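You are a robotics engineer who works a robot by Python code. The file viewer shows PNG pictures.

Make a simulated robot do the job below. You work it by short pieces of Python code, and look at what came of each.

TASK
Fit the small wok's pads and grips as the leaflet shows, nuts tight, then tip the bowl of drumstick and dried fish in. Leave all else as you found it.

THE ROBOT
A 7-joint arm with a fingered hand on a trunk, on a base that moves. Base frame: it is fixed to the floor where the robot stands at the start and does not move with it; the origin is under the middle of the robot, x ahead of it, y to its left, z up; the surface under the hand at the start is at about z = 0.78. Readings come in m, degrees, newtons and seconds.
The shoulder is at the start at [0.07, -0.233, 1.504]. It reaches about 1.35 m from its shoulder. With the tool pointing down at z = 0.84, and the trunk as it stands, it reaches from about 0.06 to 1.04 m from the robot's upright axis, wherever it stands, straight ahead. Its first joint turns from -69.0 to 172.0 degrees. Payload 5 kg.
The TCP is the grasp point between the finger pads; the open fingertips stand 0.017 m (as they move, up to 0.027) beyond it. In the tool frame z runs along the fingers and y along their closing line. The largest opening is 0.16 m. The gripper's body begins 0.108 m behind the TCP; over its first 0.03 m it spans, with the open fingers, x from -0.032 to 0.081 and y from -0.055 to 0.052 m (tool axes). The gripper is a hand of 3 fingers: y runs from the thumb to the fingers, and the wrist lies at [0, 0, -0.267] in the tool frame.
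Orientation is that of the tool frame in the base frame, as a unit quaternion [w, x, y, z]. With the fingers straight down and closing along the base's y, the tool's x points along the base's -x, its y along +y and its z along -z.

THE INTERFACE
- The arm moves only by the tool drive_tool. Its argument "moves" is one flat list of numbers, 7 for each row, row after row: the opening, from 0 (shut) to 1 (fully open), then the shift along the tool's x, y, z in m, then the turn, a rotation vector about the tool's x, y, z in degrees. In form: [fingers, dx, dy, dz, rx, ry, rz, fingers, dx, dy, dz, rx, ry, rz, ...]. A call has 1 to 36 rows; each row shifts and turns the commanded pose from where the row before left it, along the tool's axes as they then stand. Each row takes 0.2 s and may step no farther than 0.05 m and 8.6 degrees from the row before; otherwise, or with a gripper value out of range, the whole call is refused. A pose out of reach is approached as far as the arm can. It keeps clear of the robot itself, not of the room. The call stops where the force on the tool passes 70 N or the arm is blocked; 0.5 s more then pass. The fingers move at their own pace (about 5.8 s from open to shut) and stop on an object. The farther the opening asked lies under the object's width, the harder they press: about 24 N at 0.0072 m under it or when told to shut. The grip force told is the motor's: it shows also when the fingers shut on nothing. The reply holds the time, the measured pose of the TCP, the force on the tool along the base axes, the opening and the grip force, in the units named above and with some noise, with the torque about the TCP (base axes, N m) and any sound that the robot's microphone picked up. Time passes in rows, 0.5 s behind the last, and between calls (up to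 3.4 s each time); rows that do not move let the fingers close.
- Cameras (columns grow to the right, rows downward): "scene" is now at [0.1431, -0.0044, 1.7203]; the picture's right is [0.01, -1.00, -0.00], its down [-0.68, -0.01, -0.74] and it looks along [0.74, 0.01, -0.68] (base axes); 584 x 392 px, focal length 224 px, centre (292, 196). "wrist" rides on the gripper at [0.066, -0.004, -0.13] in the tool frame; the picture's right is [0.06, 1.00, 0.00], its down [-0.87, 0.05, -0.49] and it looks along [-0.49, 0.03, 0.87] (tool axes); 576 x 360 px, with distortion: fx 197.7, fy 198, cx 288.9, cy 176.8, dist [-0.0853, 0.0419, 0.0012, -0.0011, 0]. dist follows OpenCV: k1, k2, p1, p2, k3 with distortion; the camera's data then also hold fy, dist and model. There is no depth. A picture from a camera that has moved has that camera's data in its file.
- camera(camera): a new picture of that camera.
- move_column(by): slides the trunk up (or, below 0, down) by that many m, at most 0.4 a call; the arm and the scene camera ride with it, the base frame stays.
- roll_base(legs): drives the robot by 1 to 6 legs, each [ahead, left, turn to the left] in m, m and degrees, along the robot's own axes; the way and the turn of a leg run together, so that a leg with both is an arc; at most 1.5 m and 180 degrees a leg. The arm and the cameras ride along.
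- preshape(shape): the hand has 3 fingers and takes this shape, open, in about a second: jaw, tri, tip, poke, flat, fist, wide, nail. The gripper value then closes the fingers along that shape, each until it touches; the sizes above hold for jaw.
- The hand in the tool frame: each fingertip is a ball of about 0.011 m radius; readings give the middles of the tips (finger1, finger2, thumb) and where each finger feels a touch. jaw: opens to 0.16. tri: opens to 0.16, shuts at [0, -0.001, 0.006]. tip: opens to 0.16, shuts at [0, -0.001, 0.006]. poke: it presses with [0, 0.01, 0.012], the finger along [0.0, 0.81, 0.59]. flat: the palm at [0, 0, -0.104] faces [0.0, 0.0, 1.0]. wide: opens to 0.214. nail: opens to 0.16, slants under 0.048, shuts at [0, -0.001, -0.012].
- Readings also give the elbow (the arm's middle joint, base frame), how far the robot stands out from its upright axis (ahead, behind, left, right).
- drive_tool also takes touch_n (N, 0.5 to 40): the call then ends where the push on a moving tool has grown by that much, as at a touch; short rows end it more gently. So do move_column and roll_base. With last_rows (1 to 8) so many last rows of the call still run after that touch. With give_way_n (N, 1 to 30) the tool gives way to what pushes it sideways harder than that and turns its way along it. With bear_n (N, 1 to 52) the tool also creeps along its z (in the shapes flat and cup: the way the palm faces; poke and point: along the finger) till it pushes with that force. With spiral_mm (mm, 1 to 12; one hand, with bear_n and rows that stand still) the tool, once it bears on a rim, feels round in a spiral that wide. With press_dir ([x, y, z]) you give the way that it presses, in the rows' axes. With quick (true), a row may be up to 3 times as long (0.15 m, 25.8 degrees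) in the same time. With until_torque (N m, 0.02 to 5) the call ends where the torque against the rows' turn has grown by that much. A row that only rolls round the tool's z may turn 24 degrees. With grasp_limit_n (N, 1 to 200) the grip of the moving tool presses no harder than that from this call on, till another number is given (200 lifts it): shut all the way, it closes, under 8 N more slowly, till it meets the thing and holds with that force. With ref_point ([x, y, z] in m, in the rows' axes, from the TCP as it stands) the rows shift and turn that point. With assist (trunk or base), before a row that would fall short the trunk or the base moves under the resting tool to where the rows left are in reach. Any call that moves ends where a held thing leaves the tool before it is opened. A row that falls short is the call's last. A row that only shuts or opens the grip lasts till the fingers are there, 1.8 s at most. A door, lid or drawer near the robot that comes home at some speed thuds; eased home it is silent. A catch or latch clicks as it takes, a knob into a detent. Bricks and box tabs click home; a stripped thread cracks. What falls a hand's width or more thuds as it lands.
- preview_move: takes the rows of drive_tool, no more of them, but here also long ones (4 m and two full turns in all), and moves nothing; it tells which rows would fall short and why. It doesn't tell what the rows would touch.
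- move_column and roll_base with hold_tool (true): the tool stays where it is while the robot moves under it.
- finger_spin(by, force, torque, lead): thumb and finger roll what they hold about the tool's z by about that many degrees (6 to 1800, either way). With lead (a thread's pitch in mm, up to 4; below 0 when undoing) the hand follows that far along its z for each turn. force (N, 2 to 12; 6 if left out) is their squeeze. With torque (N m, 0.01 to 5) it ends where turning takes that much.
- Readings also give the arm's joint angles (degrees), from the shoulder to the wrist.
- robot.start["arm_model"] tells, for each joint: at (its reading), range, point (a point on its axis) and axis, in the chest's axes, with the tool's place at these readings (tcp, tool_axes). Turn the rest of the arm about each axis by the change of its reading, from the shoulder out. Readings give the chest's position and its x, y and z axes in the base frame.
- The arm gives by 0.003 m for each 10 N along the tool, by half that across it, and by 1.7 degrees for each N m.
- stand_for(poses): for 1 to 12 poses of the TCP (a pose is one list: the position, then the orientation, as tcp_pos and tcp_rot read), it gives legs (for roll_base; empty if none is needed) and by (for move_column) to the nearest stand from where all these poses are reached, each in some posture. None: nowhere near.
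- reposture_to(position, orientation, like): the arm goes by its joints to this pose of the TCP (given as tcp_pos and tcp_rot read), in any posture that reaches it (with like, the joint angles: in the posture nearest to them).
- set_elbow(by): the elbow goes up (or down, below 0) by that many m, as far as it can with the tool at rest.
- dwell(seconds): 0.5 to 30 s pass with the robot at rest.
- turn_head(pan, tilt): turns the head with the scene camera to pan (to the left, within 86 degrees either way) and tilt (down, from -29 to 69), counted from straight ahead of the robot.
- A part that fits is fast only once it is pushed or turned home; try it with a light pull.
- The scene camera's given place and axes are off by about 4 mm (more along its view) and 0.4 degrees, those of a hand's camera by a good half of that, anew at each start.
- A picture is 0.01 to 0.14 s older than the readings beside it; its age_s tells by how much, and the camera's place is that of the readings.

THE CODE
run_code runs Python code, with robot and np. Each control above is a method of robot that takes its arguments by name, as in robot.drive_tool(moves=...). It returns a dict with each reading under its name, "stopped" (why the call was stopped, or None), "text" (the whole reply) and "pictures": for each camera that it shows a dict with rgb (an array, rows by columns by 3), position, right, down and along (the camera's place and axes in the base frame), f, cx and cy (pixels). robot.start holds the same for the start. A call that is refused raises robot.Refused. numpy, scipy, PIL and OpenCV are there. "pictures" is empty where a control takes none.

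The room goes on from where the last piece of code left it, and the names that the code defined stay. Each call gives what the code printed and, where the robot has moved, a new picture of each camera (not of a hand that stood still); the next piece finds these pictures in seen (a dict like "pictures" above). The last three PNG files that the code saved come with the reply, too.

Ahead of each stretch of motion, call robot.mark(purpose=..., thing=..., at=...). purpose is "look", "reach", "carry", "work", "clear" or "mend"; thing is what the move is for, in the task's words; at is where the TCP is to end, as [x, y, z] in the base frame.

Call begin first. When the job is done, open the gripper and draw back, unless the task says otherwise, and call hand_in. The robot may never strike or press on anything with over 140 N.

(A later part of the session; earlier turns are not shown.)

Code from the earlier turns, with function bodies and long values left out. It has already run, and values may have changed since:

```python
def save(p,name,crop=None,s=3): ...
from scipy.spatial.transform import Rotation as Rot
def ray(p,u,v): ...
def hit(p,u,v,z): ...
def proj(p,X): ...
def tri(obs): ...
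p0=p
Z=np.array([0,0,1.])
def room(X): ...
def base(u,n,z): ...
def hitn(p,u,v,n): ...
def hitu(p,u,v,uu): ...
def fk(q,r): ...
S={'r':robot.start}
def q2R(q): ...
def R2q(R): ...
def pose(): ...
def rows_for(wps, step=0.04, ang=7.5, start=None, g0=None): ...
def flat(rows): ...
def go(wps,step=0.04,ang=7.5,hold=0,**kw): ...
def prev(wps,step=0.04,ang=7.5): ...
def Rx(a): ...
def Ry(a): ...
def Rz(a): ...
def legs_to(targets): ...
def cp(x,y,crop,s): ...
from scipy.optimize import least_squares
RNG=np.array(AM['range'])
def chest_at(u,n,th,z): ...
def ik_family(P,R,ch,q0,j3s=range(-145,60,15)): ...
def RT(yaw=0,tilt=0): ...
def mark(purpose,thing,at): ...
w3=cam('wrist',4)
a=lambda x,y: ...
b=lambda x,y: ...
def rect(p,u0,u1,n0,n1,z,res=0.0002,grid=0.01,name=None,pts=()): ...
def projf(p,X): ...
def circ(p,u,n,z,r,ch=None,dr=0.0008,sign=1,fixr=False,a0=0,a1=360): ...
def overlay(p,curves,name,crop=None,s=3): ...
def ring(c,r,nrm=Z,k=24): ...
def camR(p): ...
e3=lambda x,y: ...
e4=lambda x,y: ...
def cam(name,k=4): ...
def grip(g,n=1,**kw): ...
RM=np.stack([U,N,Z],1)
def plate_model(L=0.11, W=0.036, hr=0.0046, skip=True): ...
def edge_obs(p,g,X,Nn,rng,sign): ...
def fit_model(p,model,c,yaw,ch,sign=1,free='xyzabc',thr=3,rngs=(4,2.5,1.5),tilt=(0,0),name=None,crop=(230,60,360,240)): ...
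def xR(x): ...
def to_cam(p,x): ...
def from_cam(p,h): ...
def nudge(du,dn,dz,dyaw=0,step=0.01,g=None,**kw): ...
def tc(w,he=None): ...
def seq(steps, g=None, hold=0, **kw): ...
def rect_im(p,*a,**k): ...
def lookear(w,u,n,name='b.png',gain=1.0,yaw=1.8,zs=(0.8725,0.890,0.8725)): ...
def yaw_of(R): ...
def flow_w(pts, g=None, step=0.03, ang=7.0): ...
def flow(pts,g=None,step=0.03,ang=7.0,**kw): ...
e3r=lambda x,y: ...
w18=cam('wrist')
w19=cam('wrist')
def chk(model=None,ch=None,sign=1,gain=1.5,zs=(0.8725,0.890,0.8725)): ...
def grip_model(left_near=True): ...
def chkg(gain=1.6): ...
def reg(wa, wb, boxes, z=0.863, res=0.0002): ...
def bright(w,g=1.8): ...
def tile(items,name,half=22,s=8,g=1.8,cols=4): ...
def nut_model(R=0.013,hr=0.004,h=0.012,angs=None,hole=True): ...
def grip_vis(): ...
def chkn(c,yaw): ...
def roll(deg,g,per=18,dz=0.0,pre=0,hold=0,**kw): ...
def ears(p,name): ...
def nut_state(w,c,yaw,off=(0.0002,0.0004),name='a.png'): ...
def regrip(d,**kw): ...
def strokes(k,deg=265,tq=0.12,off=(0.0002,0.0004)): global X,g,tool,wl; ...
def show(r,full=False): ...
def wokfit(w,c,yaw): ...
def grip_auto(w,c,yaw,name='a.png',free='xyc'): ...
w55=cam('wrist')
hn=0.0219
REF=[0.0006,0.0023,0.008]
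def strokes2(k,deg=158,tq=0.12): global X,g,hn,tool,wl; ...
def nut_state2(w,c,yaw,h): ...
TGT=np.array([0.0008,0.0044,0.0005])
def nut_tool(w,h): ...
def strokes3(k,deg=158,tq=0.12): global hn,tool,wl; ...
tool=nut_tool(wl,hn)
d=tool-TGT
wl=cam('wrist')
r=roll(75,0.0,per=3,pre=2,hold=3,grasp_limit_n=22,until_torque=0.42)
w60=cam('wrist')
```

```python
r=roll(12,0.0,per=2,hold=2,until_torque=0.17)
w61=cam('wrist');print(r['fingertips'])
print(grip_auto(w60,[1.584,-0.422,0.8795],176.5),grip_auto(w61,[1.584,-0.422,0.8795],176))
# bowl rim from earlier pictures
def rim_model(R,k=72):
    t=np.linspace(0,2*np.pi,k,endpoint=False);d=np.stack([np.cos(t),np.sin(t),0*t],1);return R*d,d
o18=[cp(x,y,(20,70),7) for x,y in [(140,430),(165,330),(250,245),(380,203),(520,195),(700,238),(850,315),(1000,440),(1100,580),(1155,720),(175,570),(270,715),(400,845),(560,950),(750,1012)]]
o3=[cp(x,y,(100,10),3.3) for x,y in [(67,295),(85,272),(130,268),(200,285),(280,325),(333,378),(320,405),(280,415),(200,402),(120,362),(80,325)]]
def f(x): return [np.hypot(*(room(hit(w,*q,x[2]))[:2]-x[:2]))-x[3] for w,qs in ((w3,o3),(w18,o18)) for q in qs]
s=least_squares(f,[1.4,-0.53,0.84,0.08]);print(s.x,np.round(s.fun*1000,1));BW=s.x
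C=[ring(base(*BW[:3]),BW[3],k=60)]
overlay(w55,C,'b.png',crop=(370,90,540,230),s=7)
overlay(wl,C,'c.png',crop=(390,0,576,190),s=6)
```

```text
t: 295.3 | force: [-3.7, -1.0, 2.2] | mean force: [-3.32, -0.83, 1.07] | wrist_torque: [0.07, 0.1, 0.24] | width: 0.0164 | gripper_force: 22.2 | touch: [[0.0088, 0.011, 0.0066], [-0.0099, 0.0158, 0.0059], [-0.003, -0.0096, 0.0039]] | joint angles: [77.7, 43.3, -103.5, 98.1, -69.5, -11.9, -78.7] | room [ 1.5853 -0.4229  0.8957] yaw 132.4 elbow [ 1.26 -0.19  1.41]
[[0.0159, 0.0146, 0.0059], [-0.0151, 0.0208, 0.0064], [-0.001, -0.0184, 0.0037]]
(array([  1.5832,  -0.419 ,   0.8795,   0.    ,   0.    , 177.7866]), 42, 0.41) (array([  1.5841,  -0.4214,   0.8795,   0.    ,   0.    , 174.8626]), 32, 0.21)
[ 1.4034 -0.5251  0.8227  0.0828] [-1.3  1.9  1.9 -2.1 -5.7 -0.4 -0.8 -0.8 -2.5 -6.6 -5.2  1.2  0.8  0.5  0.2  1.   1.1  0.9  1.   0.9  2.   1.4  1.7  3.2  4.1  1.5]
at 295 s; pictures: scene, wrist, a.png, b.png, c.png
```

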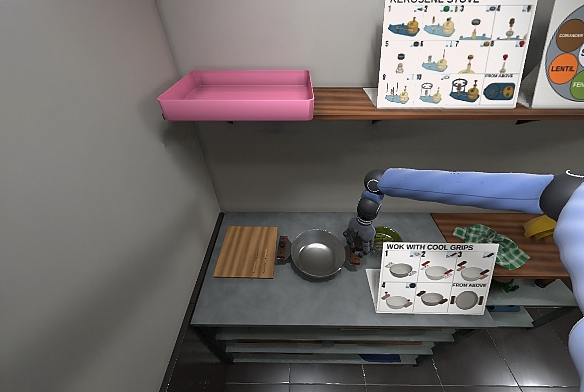

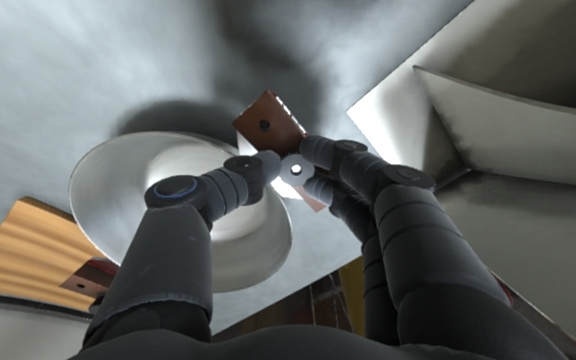

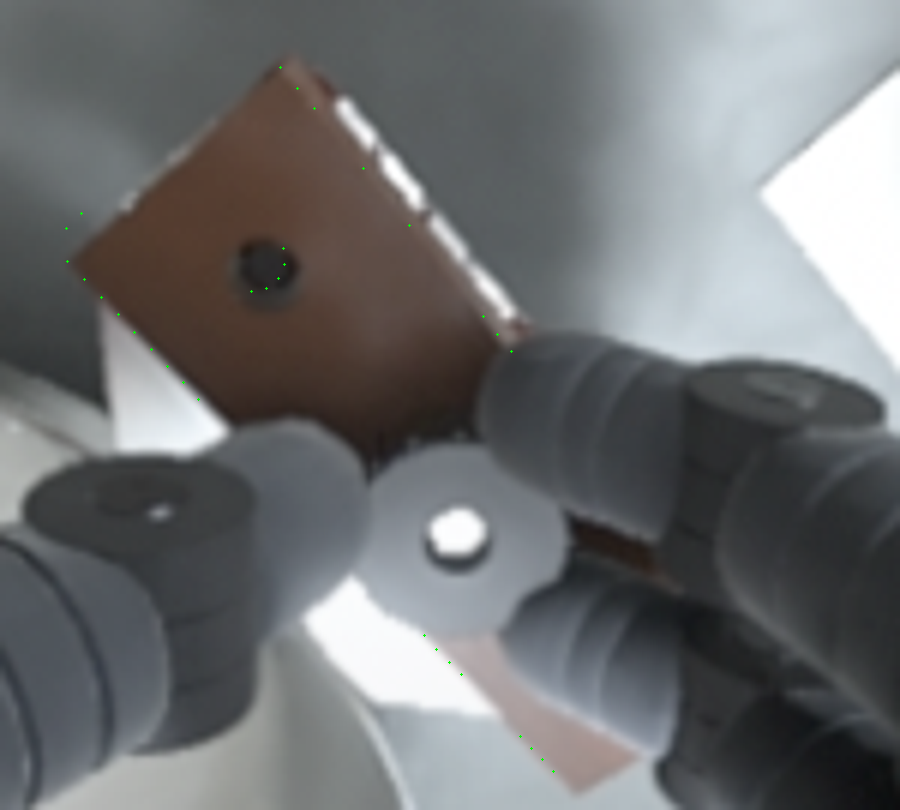

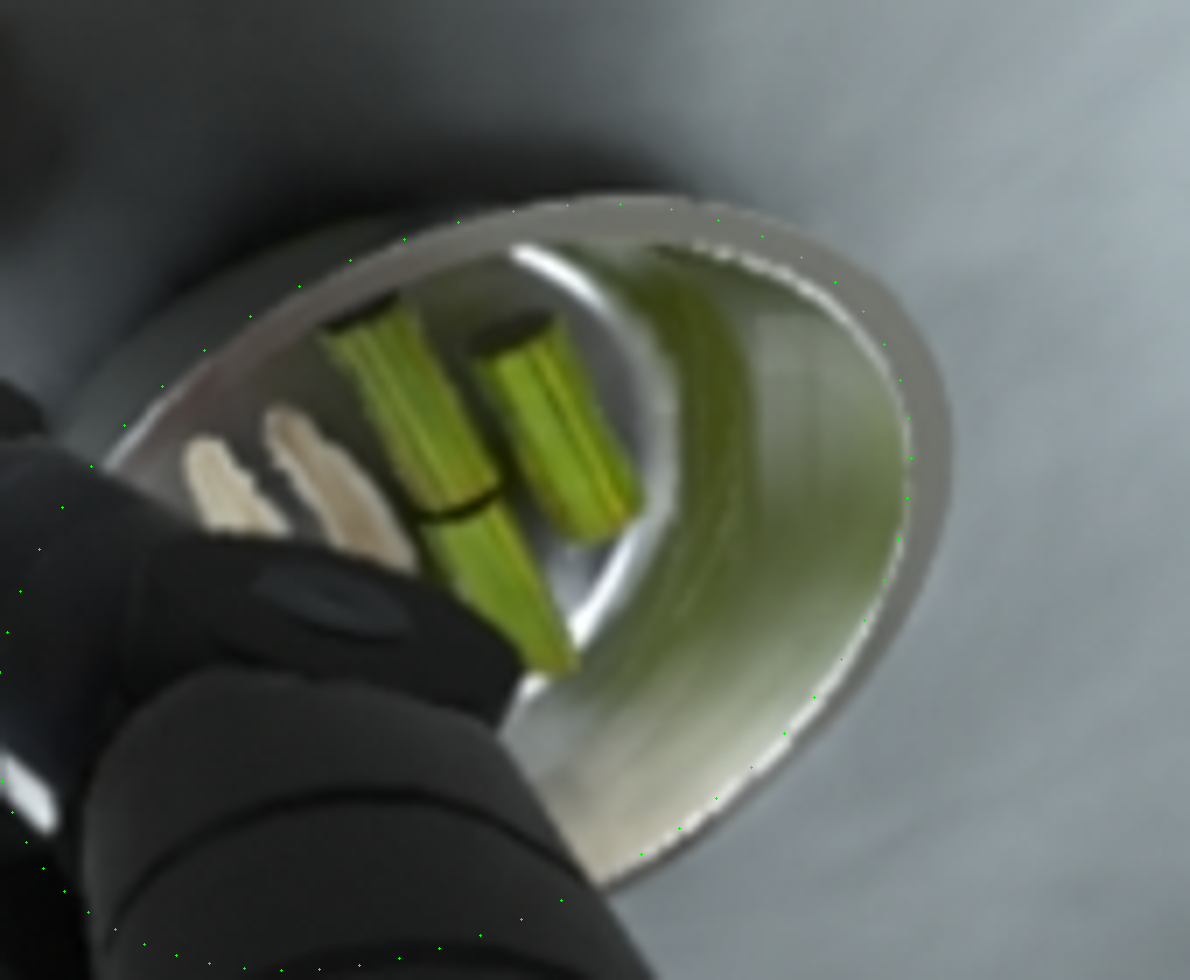

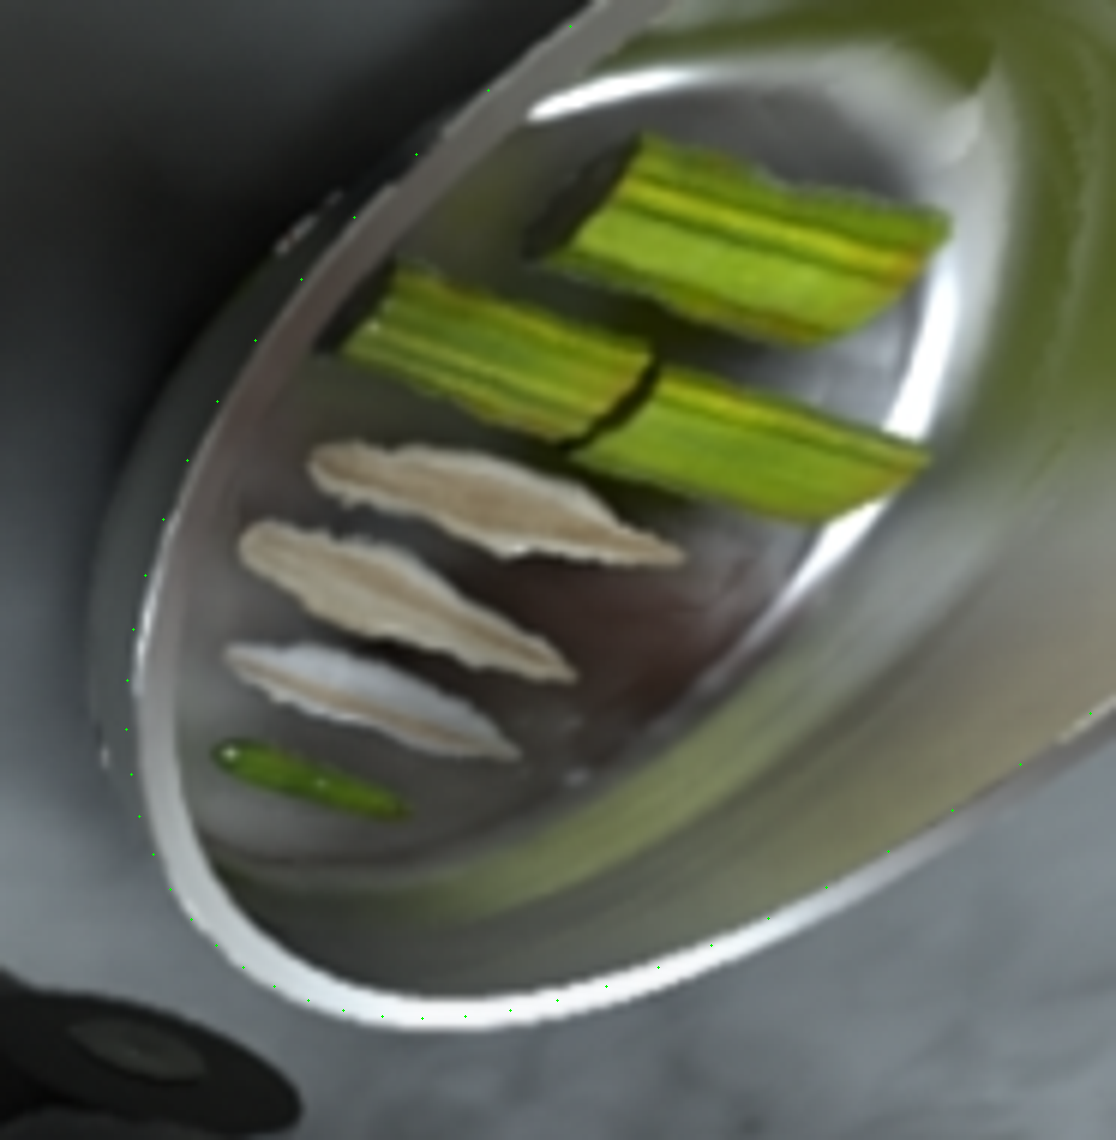

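```python
o55=[cp(x,y,(370,90),7) for x,y in [(110,460),(200,365),(300,295),(450,228),(620,193),(780,222),(890,305),(950,440),(920,590),(820,735),(700,840),(620,885)]]
owl=[cp(x,y,(390,0),6) for x,y in [(595,3),(440,135),(300,295),(190,490),(138,700),(165,860),(260,985),(450,1030),(700,975),(900,875)]]
def f(x): return [np.hypot(*(room(hit(w,*q,x[2]))[:2]-x[:2]))-x[3] for w,qs in ((w55,o55),(w18,o18),(wl,owl)) for q in qs]
s=least_squares(f,[1.4,-0.53,0.84,0.08]);print(s.x,np.round(s.fun*1000,1));BW=s.x
def bowl_c(prof): return [ring(base(BW[0],BW[1],z),r,k=60) for r,z in prof]
prof=[(BW[3],BW[2]),(0.068,0.795),(0.06,0.782)]
overlay(bright(w3,1.5),bowl_c(prof),'a.png',crop=(110,70,210,145),s=12)
overlay(bright(w18,1.5),bowl_c(prof),'b.png',crop=(20,70,220,230),s=6)
overlay(bright(p0,1.5),bowl_c(prof),'c.png',crop=(280,146,315,176),s=24)
```

```text
[ 1.4023 -0.5261  0.824   0.0843] [-1.4 -1.  -1.1 -0.7  0.9  0.8  0.4  1.9  2.7  2.3  1.8 -0.1 -2.1 -1.8 -1.2 -0.7  0.7  1.5  1.6  1.9  1.7  2.4 -2.7 -2.9 -1.7 -0.7 -2.6 -0.2 -0.6
 -1.3 -2.  -1.3 -1.1  0.6  1.1  2.7  2.6]
at 295 s; pictures: a.png, b.png, c.png
```

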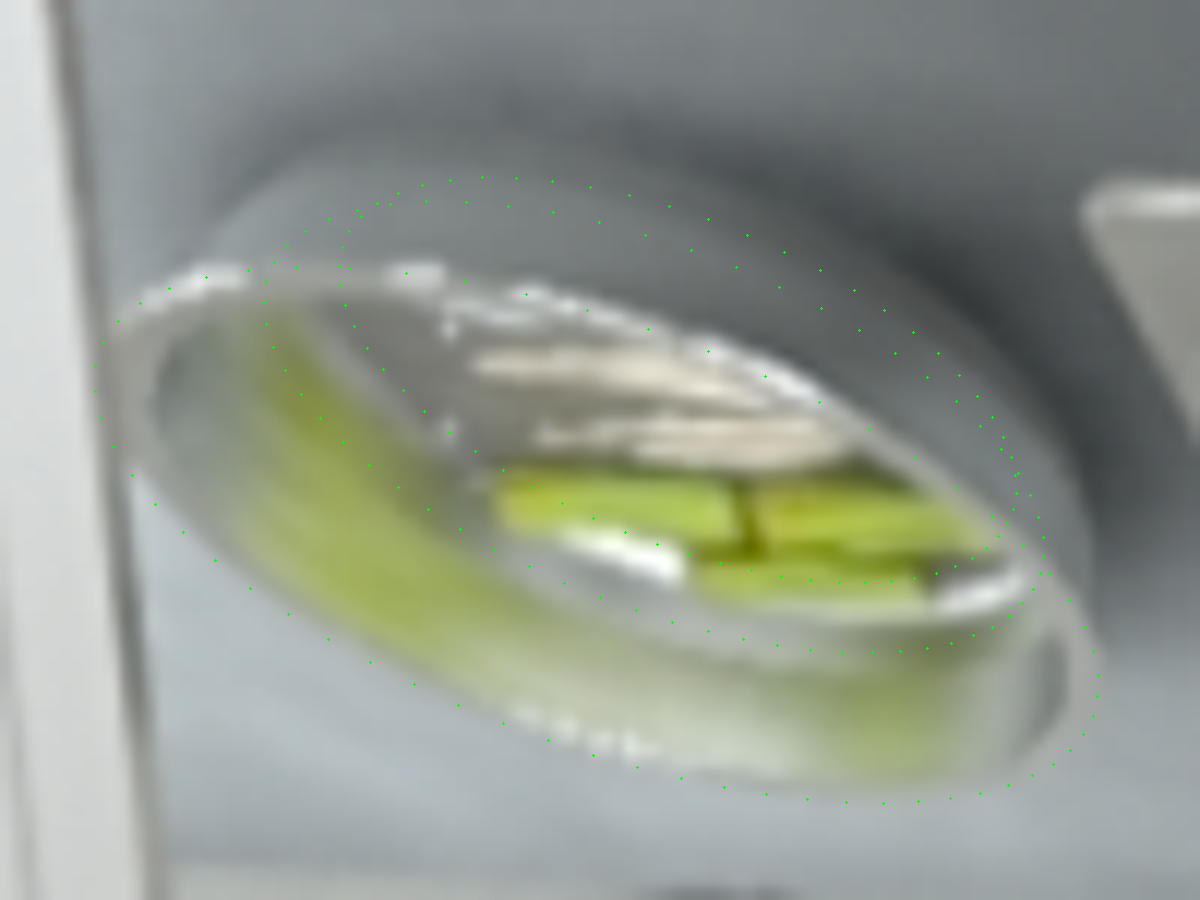

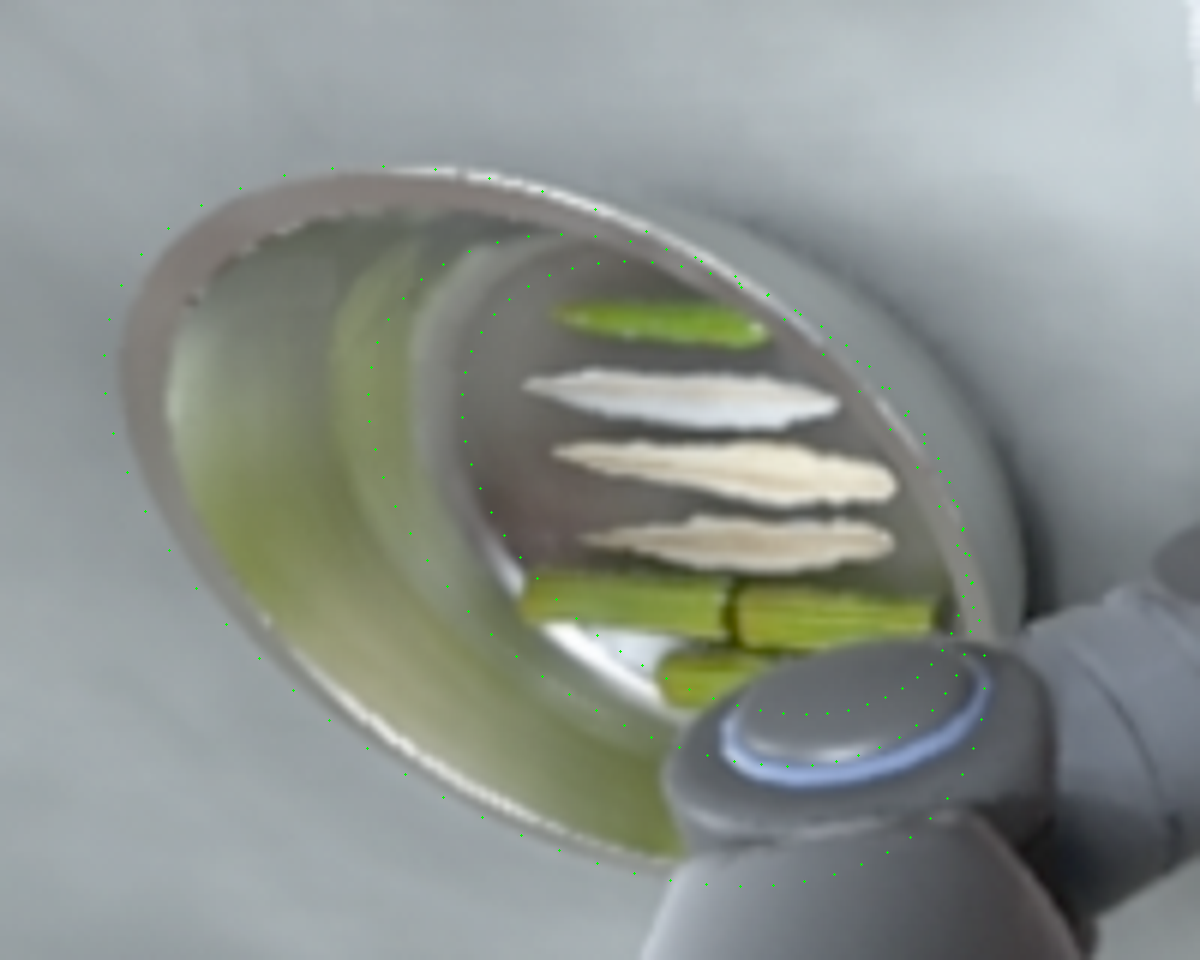

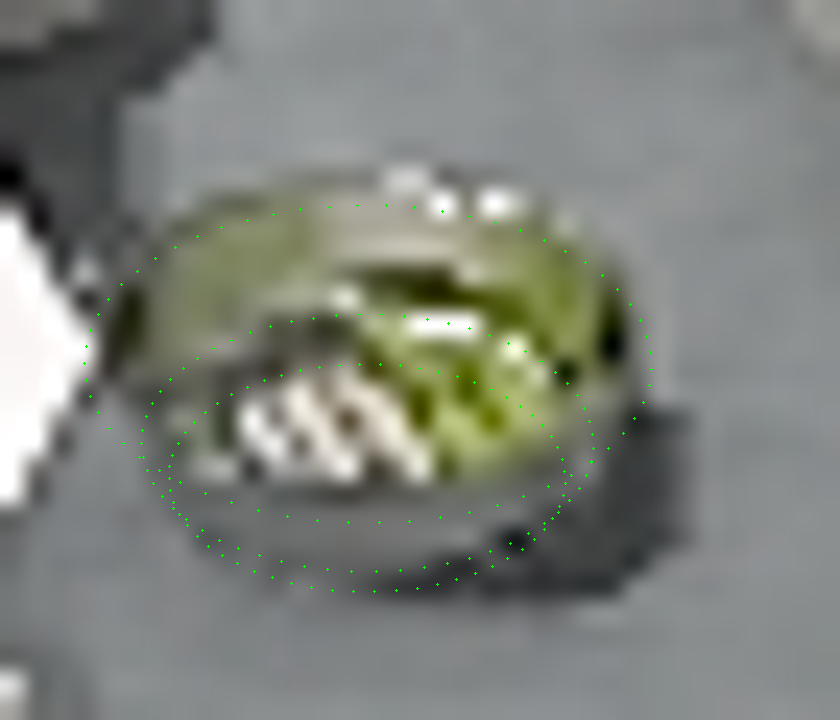

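```python
o0=[cp(x,y,(280,146),24) for x,y in [(105,340),(150,250),(260,190),(385,175),(500,195),(600,255),(632,330),(590,415),(480,470),(350,485),(220,465),(135,410)]]
def f(x): return [wt*(np.hypot(*(room(hit(w,*q,x[2]))[:2]-x[:2]))-x[3]) for w,qs,wt in ((w55,o55,1),(w18,o18,1),(wl,owl,1),(p0,o0,.5),(w3,o3,.5)) for q in qs]
s=least_squares(f,[1.4,-0.53,0.84,0.08]);print(s.x,np.round(s.fun*1000,1));BW=s.x
def RP(phi,th): return RT(90+phi)@Ry(th)
print(RM.T@RP(0,90))
def ik7(P,R,q0,ch,w=0.002):
    def f(q):
        Pq,Rq,_=fk(q,ch);return np.r_[(Pq-P)*10,Rot.from_matrix(R.T@Rq).as_rotvec()*2,np.radians(q-q0)*0.02]
    s=least_squares(f,np.clip(q0,RNG[:,0]+2.1,RNG[:,1]-2.1),bounds=(RNG[:,0]+2,RNG[:,1]-2),x_scale=30,max_nfev=50)
    return s.x,np.abs(s.fun[:6]).max()
WC=np.array([1.746,-0.434])
for phi in (0,30,60,90):
    pre=30 if phi<50 else 20
    d=base(np.cos(np.radians(phi)),np.sin(np.radians(phi)),0);q=np.array(S['r']['joint angles']);print('phi',phi)
    path=[('above',base(1.46,-0.51,0.93),-pre/2),('grasp',base(BW[0],BW[1],0.822),-pre),('lift',base(BW[0],BW[1],0.96),-pre)]
    for t in (0,30,60,90,110,130):
        tr=np.radians(t);lip=base(*WC,0.88)-0.02*d
        P=lip-0.08*(np.cos(tr)*d-np.sin(tr)*Z);P[2]=max(P[2],0.95);path.append((t,P,t-pre))
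    for nm,P,th in path:
        q,e=ik7(P,RP(phi,th),q,S['r']);pts=fk(q,S['r'])[2]
        print('  ',nm,q.round(0),round(e,3),'elbow',room(pts[3]).round(2),'j5',room(pts[4]).round(2),'wrist',room(pts[5]).round(2))
```

```text
[ 1.4079 -0.5238  0.8292  0.0822] [-1.9 -1.3 -1.2 -0.6  1.2  1.5  1.3  2.9  3.6  3.2  2.5  0.5 -0.9 -0.5  0.   0.4  1.7  2.2  2.1  2.   1.5  1.8 -1.6 -2.2 -1.3 -0.7 -3.1  0.2 -0.5
 -1.5 -2.5 -2.3 -2.3 -0.6  0.2  2.3  2.5 -4.  -2.4  1.6  3.7  3.7  2.2  0.3 -0.7 -1.6 -2.2 -2.  -3.4  0.8  3.8  4.4  2.6 -0.2 -0.5 -3.2 -5.  -6.1
 -5.8 -2.7]
[[-0.  0. -1.]
 [ 0.  1.  0.]
 [ 1.  0. -0.]]
phi 0
   above [ 74.  51. -94.  80. -66.   6. -62.] 0.0 elbow [ 1.2  -0.14  1.41] j5 [ 1.38 -0.5   1.28] wrist [ 1.39 -0.51  1.19]
   grasp [ 66.  48. -95.  58. -56.  27. -78.] 0.0 elbow [ 1.23 -0.14  1.35] j5 [ 1.27 -0.51  1.15] wrist [ 1.27 -0.52  1.05]
   lift [ 74.  54. -92.  70. -64.  25. -73.] 0.0 elbow [ 1.18 -0.11  1.41] j5 [ 1.27 -0.51  1.28] wrist [ 1.27 -0.52  1.19]
   0 [ 68.  52. -88.  97. -56.   7. -48.] 0.0 elbow [ 1.2  -0.12  1.38] j5 [ 1.47 -0.43  1.27] wrist [ 1.51 -0.43  1.18]
   30 [ 78.  38. -98.  98. -76. -11. -31.] 0.0 elbow [ 1.3  -0.23  1.41] j5 [ 1.65 -0.45  1.31] wrist [ 1.66 -0.43  1.22]
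   60 [  93.   11. -128.   90.  -82.   -3.  -10.] 0.0 elbow [ 1.54 -0.33  1.52] j5 [ 1.87 -0.44  1.26] wrist [ 1.82 -0.43  1.18]
   90 [  96.  -10. -145.   84.  -82.   10.   -4.] 0.468 elbow [ 1.74 -0.32  1.54] j5 [ 1.99 -0.4   1.21] wrist [ 1.92 -0.42  1.15]
   110 [  96.  -12. -145.   84.  -82.    9.   -3.] 1.153 elbow [ 1.76 -0.32  1.54] j5 [ 2.01 -0.38  1.21] wrist [ 1.94 -0.4   1.14]
   130 [  96.  -15. -145.   85.  -82.    8.   -3.] 1.837 elbow [ 1.78 -0.31  1.55] j5 [ 2.03 -0.36  1.21] wrist [ 1.97 -0.39  1.14]
phi 30
   above [  78.   46. -100.   73.  -71.   12.  -93.] 0.0 elbow [ 1.24 -0.18  1.43] j5 [ 1.4  -0.55  1.28] wrist [ 1.4  -0.54  1.19]
   grasp [  74.   33. -117.   39.  -66.   46. -111.] 0.001 elbow [ 1.34 -0.24  1.36] j5 [ 1.32 -0.6   1.14] wrist [ 1.29 -0.59  1.05]
   lift [  84.   42. -114.   55.  -73.   41. -107.] 0.0 elbow [ 1.27 -0.21  1.45] j5 [ 1.31 -0.6   1.28] wrist [ 1.29 -0.59  1.19]
   0 [  80.   38. -103.   78.  -64.   25.  -79.] 0.0 elbow [ 1.3  -0.23  1.42] j5 [ 1.53 -0.55  1.27] wrist [ 1.54 -0.55  1.18]
   30 [  85.   33. -109.   92.  -69.   -5.  -61.] 0.0 elbow [ 1.34 -0.26  1.46] j5 [ 1.66 -0.49  1.31] wrist [ 1.67 -0.48  1.22]
   60 [  90.   16. -122.   96.  -82.  -22.  -35.] 0.0 elbow [ 1.5  -0.32  1.5 ] j5 [ 1.85 -0.41  1.27] wrist [ 1.81 -0.4   1.18]
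   90 [  96.   -9. -145.   95.  -82.  -13.  -14.] 0.342 elbow [ 1.73 -0.32  1.55] j5 [ 1.97 -0.32  1.2 ] wrist [ 1.9  -0.34  1.13]
   110 [  97.  -12. -145.   95.  -82.  -13.  -12.] 1.035 elbow [ 1.76 -0.32  1.55] j5 [ 1.99 -0.31  1.2 ] wrist [ 1.93 -0.33  1.13]
   130 [  97.  -14. -145.   96.  -82.  -12.  -11.] 1.725 elbow [ 1.78 -0.31  1.55] j5 [ 2.02 -0.29  1.2 ] wrist [ 1.95 -0.31  1.14]
phi 60
   above [  82.   43. -107.   74.  -72.    9. -118.] 0.0 elbow [ 1.26 -0.2   1.45] j5 [ 1.44 -0.56  1.29] wrist [ 1.44 -0.55  1.19]
   grasp [  75.   31. -115.   43.  -72.   28. -136.] 0.001 elbow [ 1.36 -0.25  1.37] j5 [ 1.39 -0.62  1.16] wrist [ 1.36 -0.6   1.07]
   lift [  85.   38. -113.   58.  -79.   26. -132.] 0.0 elbow [ 1.3  -0.23  1.46] j5 [ 1.39 -0.62  1.3 ] wrist [ 1.36 -0.6   1.21]
   0 [  82.   25. -105.   68.  -76.   20. -108.] 0.0 elbow [ 1.41 -0.29  1.44] j5 [ 1.66 -0.61  1.29] wrist [ 1.65 -0.6   1.2 ]
   30 [  85.   29. -108.   92.  -70.  -15.  -87.] 0.0 elbow [ 1.38 -0.28  1.46] j5 [ 1.72 -0.48  1.31] wrist [ 1.72 -0.47  1.21]
   60 [  85.   19. -119.  103.  -81.  -47.  -57.] 0.0 elbow [ 1.46 -0.31  1.45] j5 [ 1.83 -0.36  1.24] wrist [ 1.8  -0.34  1.15]
   90 [  94.   -3. -145.  106.  -82.  -47.  -26.] 0.534 elbow [ 1.66 -0.33  1.53] j5 [ 1.9  -0.27  1.18] wrist [ 1.83 -0.27  1.11]
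   110 [  92.   -1. -145.  107.  -82.  -56.  -29.] 1.166 elbow [ 1.65 -0.33  1.51] j5 [ 1.89 -0.26  1.16] wrist [ 1.82 -0.26  1.1 ]
   130 [  77.   11. -145.  103.   -3. -113. -121.] 0.814 elbow [ 1.53 -0.31  1.36] j5 [ 1.78 -0.22  1.03] wrist [ 1.83 -0.19  0.96]
phi 90
   above [  86.   39. -113.   74.  -73.    9. -145.] 0.0 elbow [ 1.29 -0.22  1.47] j5 [ 1.47 -0.56  1.29] wrist [ 1.46 -0.56  1.19]
   grasp [  77.   26. -123.   42.  -74.   26. -162.] 0.001 elbow [ 1.4  -0.27  1.38] j5 [ 1.45 -0.63  1.16] wrist [ 1.41 -0.61  1.07]
   lift [  88.   33. -120.   57.  -81.   24. -158.] 0.0 elbow [ 1.34 -0.26  1.48] j5 [ 1.44 -0.63  1.3 ] wrist [ 1.41 -0.61  1.21]
   0 [  85.   13. -113.   58.  -81.   22. -136.] 0.0 elbow [ 1.53 -0.32  1.45] j5 [ 1.77 -0.63  1.29] wrist [ 1.75 -0.63  1.2 ]
   30 [  86.   27. -110.   92.  -64.  -13. -117.] 0.0 elbow [ 1.39 -0.28  1.46] j5 [ 1.74 -0.48  1.31] wrist [ 1.75 -0.48  1.21]
   60 [  83.   32. -117.  110.  -47.  -54. -115.] 0.0 elbow [ 1.35 -0.26  1.44] j5 [ 1.71 -0.34  1.24] wrist [ 1.75 -0.32  1.15]
   90 [  88.   14. -145.  113.  -46.  -91.  -81.] 0.001 elbow [ 1.5  -0.32  1.47] j5 [ 1.76 -0.24  1.14] wrist [ 1.75 -0.2   1.05]
   110 [  79.   14. -145.  108.  -44. -113.  -83.] 0.105 elbow [ 1.5  -0.31  1.38] j5 [ 1.76 -0.21  1.05] wrist [ 1.75 -0.16  0.97]
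   130 [  78.   13. -145.  107.  -40. -113.  -86.] 0.79 elbow [ 1.51 -0.31  1.37] j5 [ 1.77 -0.21  1.05] wrist [ 1.76 -0.17  0.96]
at 295 s; pictures: none, as the robot has not moved
```

```python
def segdist(a,b,c,d):
    A=a+np.linspace(0,1,40)[:,None]*(b-a);B=c+np.linspace(0,1,40)[:,None]*(d-c);return np.linalg.norm(A[:,None]-B[None],axis=2).min()
LT=(base(1.11,-0.35,1.05),base(1.525,-0.35,1.05))
def clear(q,r=None):
    P,R,pts=fk(q,r or S['r']);return [round(float(segdist(a,b,*LT)),3) for a,b in ((pts[1],pts[3]),(pts[3],pts[4]),(pts[4],pts[5]),(pts[5],P))]
print('leaflet base corner',room(hit(w19,254,78,0.785)),'gusset foot',room(hit(w19,179,62,0.785)))
for phi,pre in ((200,35),(210,35),(210,45)):
    d=base(np.cos(np.radians(phi)),np.sin(np.radians(phi)),0);q=np.array(S['r']['joint angles']);print('phi',phi,pre)
    for yy,Pp in ((80,(1.52,-0.52,.96)),(20,(1.48,-0.52,.96)),(-40,(1.45,-0.52,.96))): q,e=ik7(base(*Pp),RT(yy),q,S['r'])
    path=[('above',base(1.44,-0.51,0.93),-pre/2),('grasp',base(BW[0],BW[1],0.818),-pre),('lift',base(BW[0],BW[1],0.96),-pre)]
    for t in (0,30,60,90,110,130):
        tr=np.radians(t);lip=base(*WC,0.87)-0.02*d
        P=lip-0.08*(np.cos(tr)*d-np.sin(tr)*Z);P[2]=max(P[2],0.95);path.append((t,P,t-pre))
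    for nm,P,th in path:
        q,e=ik7(P,RP(phi,th),q,S['r']);pts=fk(q,S['r'])[2]
        print('  ',nm,q.round(0),round(e,3),'elbow',room(pts[3]).round(2),'j5',room(pts[4]).round(2),'wrist',room(pts[5]).round(2),clear(q))
```

```text
leaflet base corner [ 1.5246 -0.3866  0.785 ] gusset foot [ 1.4405 -0.3763  0.785 ]
phi 200 35
   above [ 73.  44. -92.  86. -82. -27. 113.] 0.0 elbow [ 1.25 -0.18  1.39] j5 [ 1.51 -0.5   1.28] wrist [ 1.52 -0.48  1.18] [0.38, 0.264, 0.189, 0.146]
   grasp [  68.   36. -102.   76.  -76.  -44.  116.] 0.0 elbow [ 1.32 -0.21  1.33] j5 [ 1.55 -0.5   1.13] wrist [ 1.55 -0.47  1.04] [0.313, 0.149, 0.125, 0.125]
   lift [  86.   37. -116.   88.  -82.  -32.  127.] 0.0 elbow [ 1.3  -0.24  1.47] j5 [ 1.57 -0.49  1.27] wrist [ 1.55 -0.47  1.18] [0.434, 0.265, 0.179, 0.148]
   0 [  94.   -7. -132.   91.  -82.   -4.  168.] 0.0 elbow [ 1.72 -0.33  1.53] j5 [ 2.04 -0.34  1.25] wrist [ 1.98 -0.35  1.17] [0.516, 0.486, 0.474, 0.334]
   30 [  95.   14. -124.  100.  -61.   -3.  154.] 0.0 elbow [ 1.51 -0.32  1.54] j5 [ 1.86 -0.4   1.31] wrist [ 1.85 -0.4   1.22] [0.493, 0.402, 0.369, 0.316]
   60 [  89.   32. -120.   97.  -43.   14.  136.] 0.0 elbow [ 1.35 -0.26  1.49] j5 [ 1.67 -0.45  1.28] wrist [ 1.7  -0.45  1.19] [0.451, 0.286, 0.245, 0.233]
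   90 [  79.   40. -115.   85.  -30.   43.  125.] 0.0 elbow [ 1.28 -0.21  1.41] j5 [ 1.52 -0.48  1.19] wrist [ 1.56 -0.5   1.1 ] [0.39, 0.185, 0.164, 0.158]
   110 [  69.   40. -109.   73.  -23.   65.  123.] 0.0 elbow [ 1.28 -0.19  1.34] j5 [ 1.46 -0.49  1.1 ] wrist [ 1.5  -0.52  1.02] [0.335, 0.125, 0.146, 0.163]
   130 [ 58.  36. -99.  58. -20.  87. 123.] 0.0 elbow [ 1.32 -0.17  1.26] j5 [ 1.44 -0.49  1.  ] wrist [ 1.47 -0.54  0.93] [0.275, 0.054, 0.148, 0.191]
phi 210 35
   above [ 70.  46. -88.  88. -81. -31. 102.] 0.0 elbow [ 1.24 -0.16  1.37] j5 [ 1.5  -0.49  1.28] wrist [ 1.51 -0.47  1.18] [0.374, 0.257, 0.18, 0.139]
   grasp [ 65.  40. -97.  81. -71. -50. 102.] 0.0 elbow [ 1.28 -0.18  1.32] j5 [ 1.53 -0.47  1.13] wrist [ 1.54 -0.45  1.04] [0.318, 0.131, 0.099, 0.099]
   lift [  80.   43. -106.   92.  -82.  -41.  115.] 0.0 elbow [ 1.26 -0.2   1.43] j5 [ 1.55 -0.47  1.27] wrist [ 1.54 -0.45  1.18] [0.41, 0.252, 0.162, 0.134]
   0 [  94.   -5. -131.   98.  -82.  -12.  165.] 0.0 elbow [ 1.7  -0.33  1.53] j5 [ 2.02 -0.3   1.25] wrist [ 1.97 -0.31  1.17] [0.51, 0.475, 0.458, 0.325]
   30 [  95.   16. -124.  103.  -61.   -5.  145.] 0.0 elbow [ 1.5  -0.32  1.54] j5 [ 1.85 -0.38  1.31] wrist [ 1.84 -0.38  1.22] [0.491, 0.395, 0.36, 0.307]
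   60 [  89.   31. -119.   96.  -46.   17.  126.] 0.0 elbow [ 1.36 -0.27  1.49] j5 [ 1.68 -0.45  1.28] wrist [ 1.7  -0.46  1.19] [0.45, 0.294, 0.251, 0.235]
   90 [  81.   36. -116.   79.  -38.   51.  114.] 0.0 elbow [ 1.32 -0.24  1.42] j5 [ 1.55 -0.51  1.19] wrist [ 1.57 -0.53  1.1 ] [0.388, 0.213, 0.197, 0.184]
   110 [  74.   33. -116.   64.  -33.   75.  111.] 0.0 elbow [ 1.34 -0.24  1.36] j5 [ 1.5  -0.54  1.11] wrist [ 1.52 -0.57  1.02] [0.332, 0.166, 0.197, 0.193]
   130 [  65.   28. -113.   47.  -28.  100.  112.] 0.0 elbow [ 1.39 -0.23  1.28] j5 [ 1.48 -0.55  1.01] wrist [ 1.49 -0.58  0.93] [0.262, 0.101, 0.201, 0.214]
phi 210 45
   above [ 71.  45. -90.  90. -82. -35. 106.] 0.0 elbow [ 1.25 -0.17  1.38] j5 [ 1.52 -0.48  1.27] wrist [ 1.53 -0.46  1.18] [0.372, 0.249, 0.167, 0.132]
   grasp [  65.   36. -101.   79.  -75.  -58.  111.] 0.0 elbow [ 1.31 -0.2   1.31] j5 [ 1.57 -0.46  1.09] wrist [ 1.57 -0.43  1.01] [0.3, 0.106, 0.101, 0.102]
   lift [  87.   35. -122.   93.  -82.  -43.  128.] 0.0 elbow [ 1.32 -0.25  1.47] j5 [ 1.6  -0.46  1.23] wrist [ 1.57 -0.43  1.15] [0.434, 0.226, 0.135, 0.115]
   0 [  96.  -16. -140.   95.  -82.   -6.  170.] 0.018 elbow [ 1.79 -0.31  1.54] j5 [ 2.06 -0.27  1.21] wrist [ 2.   -0.29  1.14] [0.557, 0.519, 0.483, 0.325]
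   30 [ 100.    6. -133.  103.  -61.   -6.  154.] 0.0 elbow [ 1.59 -0.33  1.59] j5 [ 1.9  -0.35  1.3 ] wrist [ 1.88 -0.35  1.21] [0.538, 0.44, 0.391, 0.315]
   60 [  97.   25. -129.   99.  -43.   11.  134.] 0.0 elbow [ 1.41 -0.29  1.55] j5 [ 1.72 -0.43  1.3 ] wrist [ 1.74 -0.44  1.21] [0.507, 0.328, 0.28, 0.254]
   90 [  88.   34. -126.   85.  -32.   42.  121.] 0.0 elbow [ 1.33 -0.25  1.48] j5 [ 1.57 -0.5   1.23] wrist [ 1.6  -0.52  1.14] [0.44, 0.234, 0.204, 0.19]
   110 [  80.   34. -122.   72.  -26.   65.  118.] 0.0 elbow [ 1.33 -0.24  1.41] j5 [ 1.51 -0.53  1.15] wrist [ 1.53 -0.56  1.06] [0.377, 0.192, 0.199, 0.186]
   130 [  70.   31. -116.   56.  -23.   89.  117.] 0.0 elbow [ 1.36 -0.23  1.33] j5 [ 1.47 -0.54  1.06] wrist [ 1.49 -0.58  0.97] [0.3, 0.131, 0.192, 0.204]
at 295 s; pictures: none, as the robot has not moved
```

```python
P,R=pose();mark("clear","nut",P+[0,0,0.04])
r=go([(None,None,0.21),(P+[0,0,0.04],None,0.21,0.012)])
w62=cam('wrist');save(bright(w62,1.4),'c.png',crop=(220,70,370,215),s=6)
mark("reach","bowl of drumstick and dried fish",base(1.41,-0.523,0.82))
r=flow([(1.55,-0.485,0.96,95),(1.48,-0.52,0.965,20)],g=1.0)
w63=cam('wrist');save(w63,'a.png',s=2.7)
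```

```text
t: 298.4 | force: [-0.3, -1.0, 0.5] | wrist_torque: [0.01, 0.01, -0.02] | width: 0.0343 | gripper_force: 0.0 | joint angles: [80.0, 44.3, -102.1, 100.7, -72.6, -10.3, -76.6] | room [ 1.5849 -0.421   0.937 ] yaw 132.2 elbow [ 1.26 -0.19  1.43]
t: 302.4 | force: [-0.7, 0.2, -0.5] | wrist_torque: [0.01, -0.02, 0.03] | width: 0.1599 | gripper_force: 0.1 | joint angles: [83.8, 46.0, -101.8, 86.3, -73.0, -3.8, 20.5] | room [ 1.4807 -0.5213  0.9653] yaw 19.7 elbow [ 1.24 -0.19  1.46]
at 302 s; pictures: scene, wrist, c.png, a.png
```

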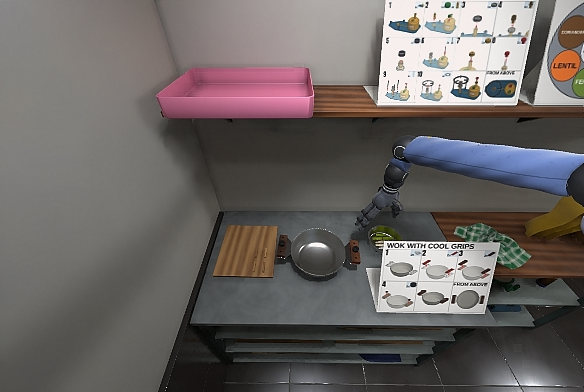

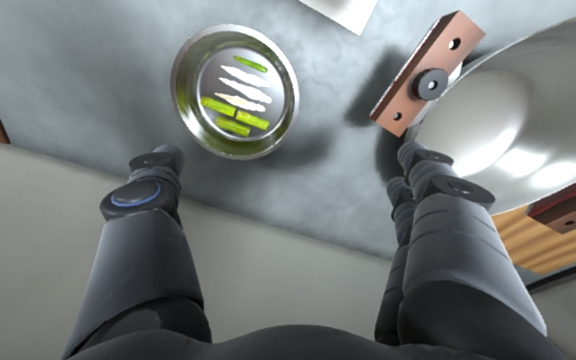

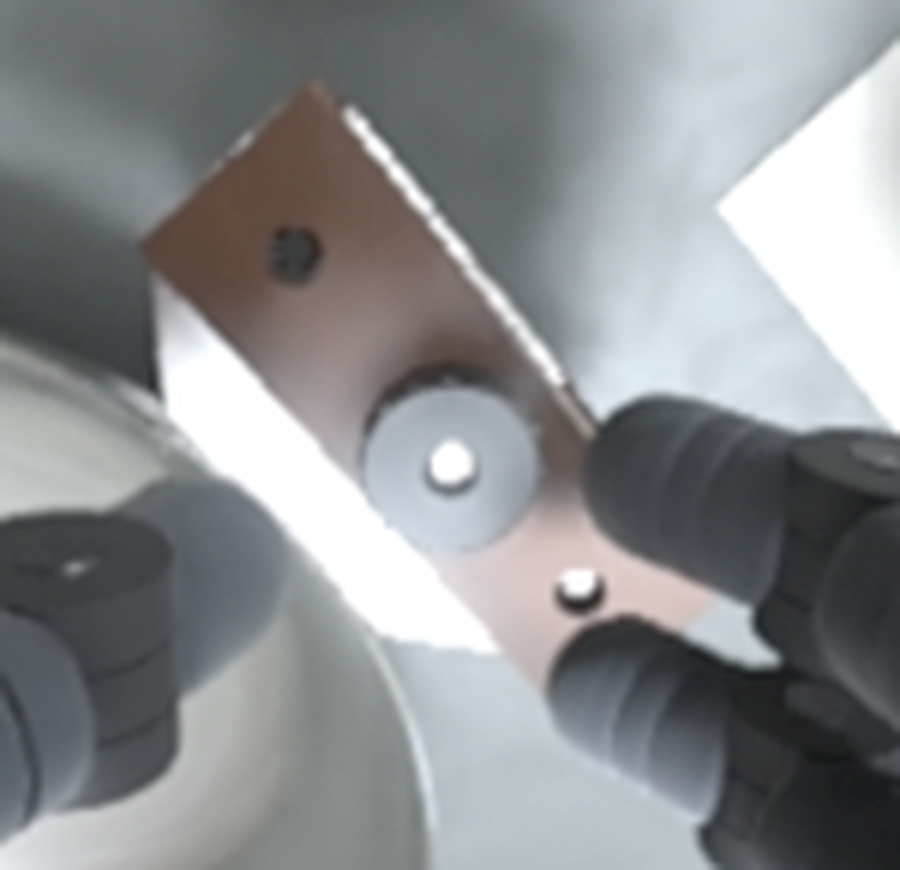

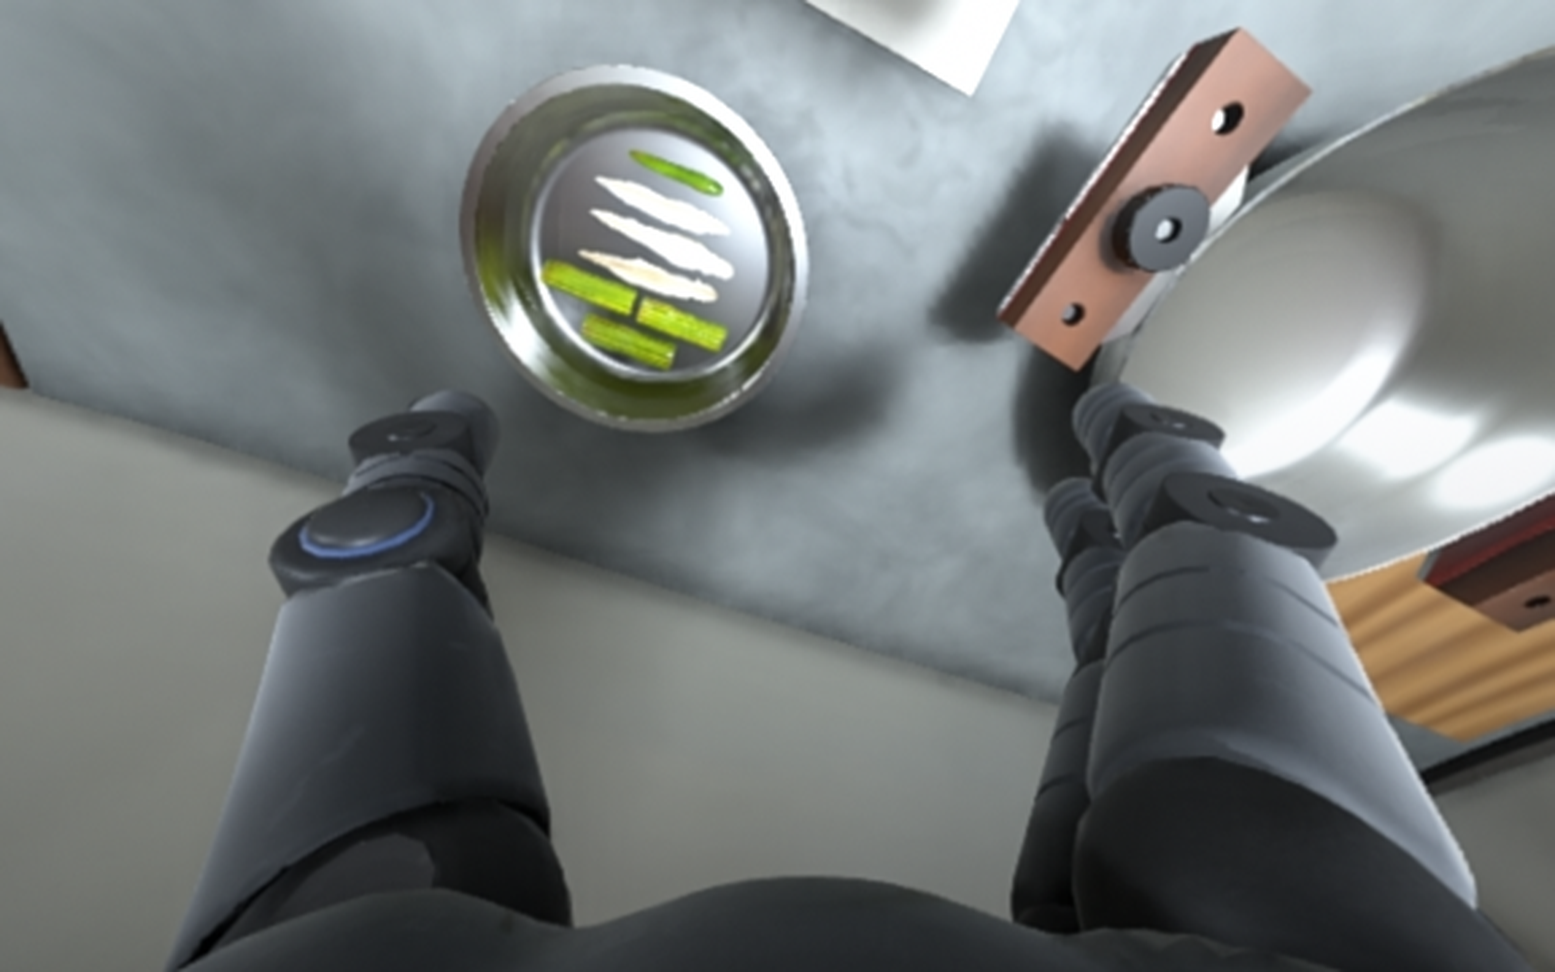

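```python
o63=[cp(x,y,(0,0),2.7) for x,y in [(460,230),(475,160),(515,98),(600,64),(690,83),(765,150),(803,230),(806,300),(772,378),(715,420),(650,433),(570,413),(505,355),(472,295)]]
def f(x): return [wt*(np.hypot(*(room(hit(w,*q,x[2]))[:2]-x[:2]))-x[3]) for w,qs,wt in ((w63,o63,2),(w55,o55,1),(w18,o18,1),(wl,owl,1),(p0,o0,.5),(w3,o3,.5)) for q in qs]
s=least_squares(f,[1.4,-0.53,0.84,0.08]);print(s.x,np.round(s.fun*1000,1));BW=s.x
b63=lambda x,y:cp(x,y,(0,0),2.7)
h1,h2=room(hit(w63,*b63(1228,118),0.8795)),room(hit(w63,*b63(1072,313),0.8795));c=(h1+h2)/2;print(h1,h2,np.linalg.norm(h1-h2),np.degrees(np.arctan2(-(h1-h2)[0],(h1-h2)[1])))
for z in (0.892,0.894,0.896): print(z,room(hit(w63,*b63(1168,229),z))-c)
overlay(bright(w63,1.3),[ring(base(*c),0.014),ring(base(*c)+0.0145*Z,0.0135)],'a.png',crop=(395,50,465,120),s=12)
print('flange inner',[np.hypot(*(room(hit(w63,*b63(*q),BW[2]))[:2]-BW[:2])) for q in ((477,230),(600,82),(790,240))])
overlay(bright(w3,1.5),bowl_c([(BW[3],BW[2]),(0.070,0.786)]),'b.png',crop=(110,70,210,145),s=12)
save(bright(w60,1.5),'c.png',crop=(0,215,120,320),s=9)
```

```text
[ 1.4064 -0.5248  0.8281  0.083 ] [ 1.2 -0.5  2.5  2.2  1.  -2.4 -1.5 -0.5  0.4 -0.   1.1  3.   0.4  0.9 -1.6 -1.2 -1.2 -0.8  0.8  0.7  0.3  1.7  2.5  2.1  1.5 -0.4 -1.6 -1.  -0.3
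  0.3  1.7  2.3  2.3  2.2  1.7  2.  -2.4 -3.1 -2.3 -1.7 -3.9 -0.2 -0.7 -1.5 -2.3 -1.8 -1.8 -0.1  0.4  2.1  2.  -3.6 -1.3  2.9  4.7  4.3  1.9 -0.7
 -2.5 -3.6 -4.  -3.2 -3.8  0.2  3.2  3.9  2.2 -0.5 -0.5 -3.1 -4.9 -6.2 -6.2 -3.3]
[ 1.5885 -0.3796  0.8795] [ 1.5809 -0.4555  0.8795] 0.07630703398035442 -5.691202505244446
0.892 [0.0022 0.0005 0.0125]
0.894 [0.0009 0.     0.0145]
0.896 [-0.0004 -0.0004  0.0165]
flange inner [np.float64(0.0757283948809172), np.float64(0.07805005545727128), np.float64(0.07542766991722911)]
at 302 s; pictures: a.png, b.png, c.png
```

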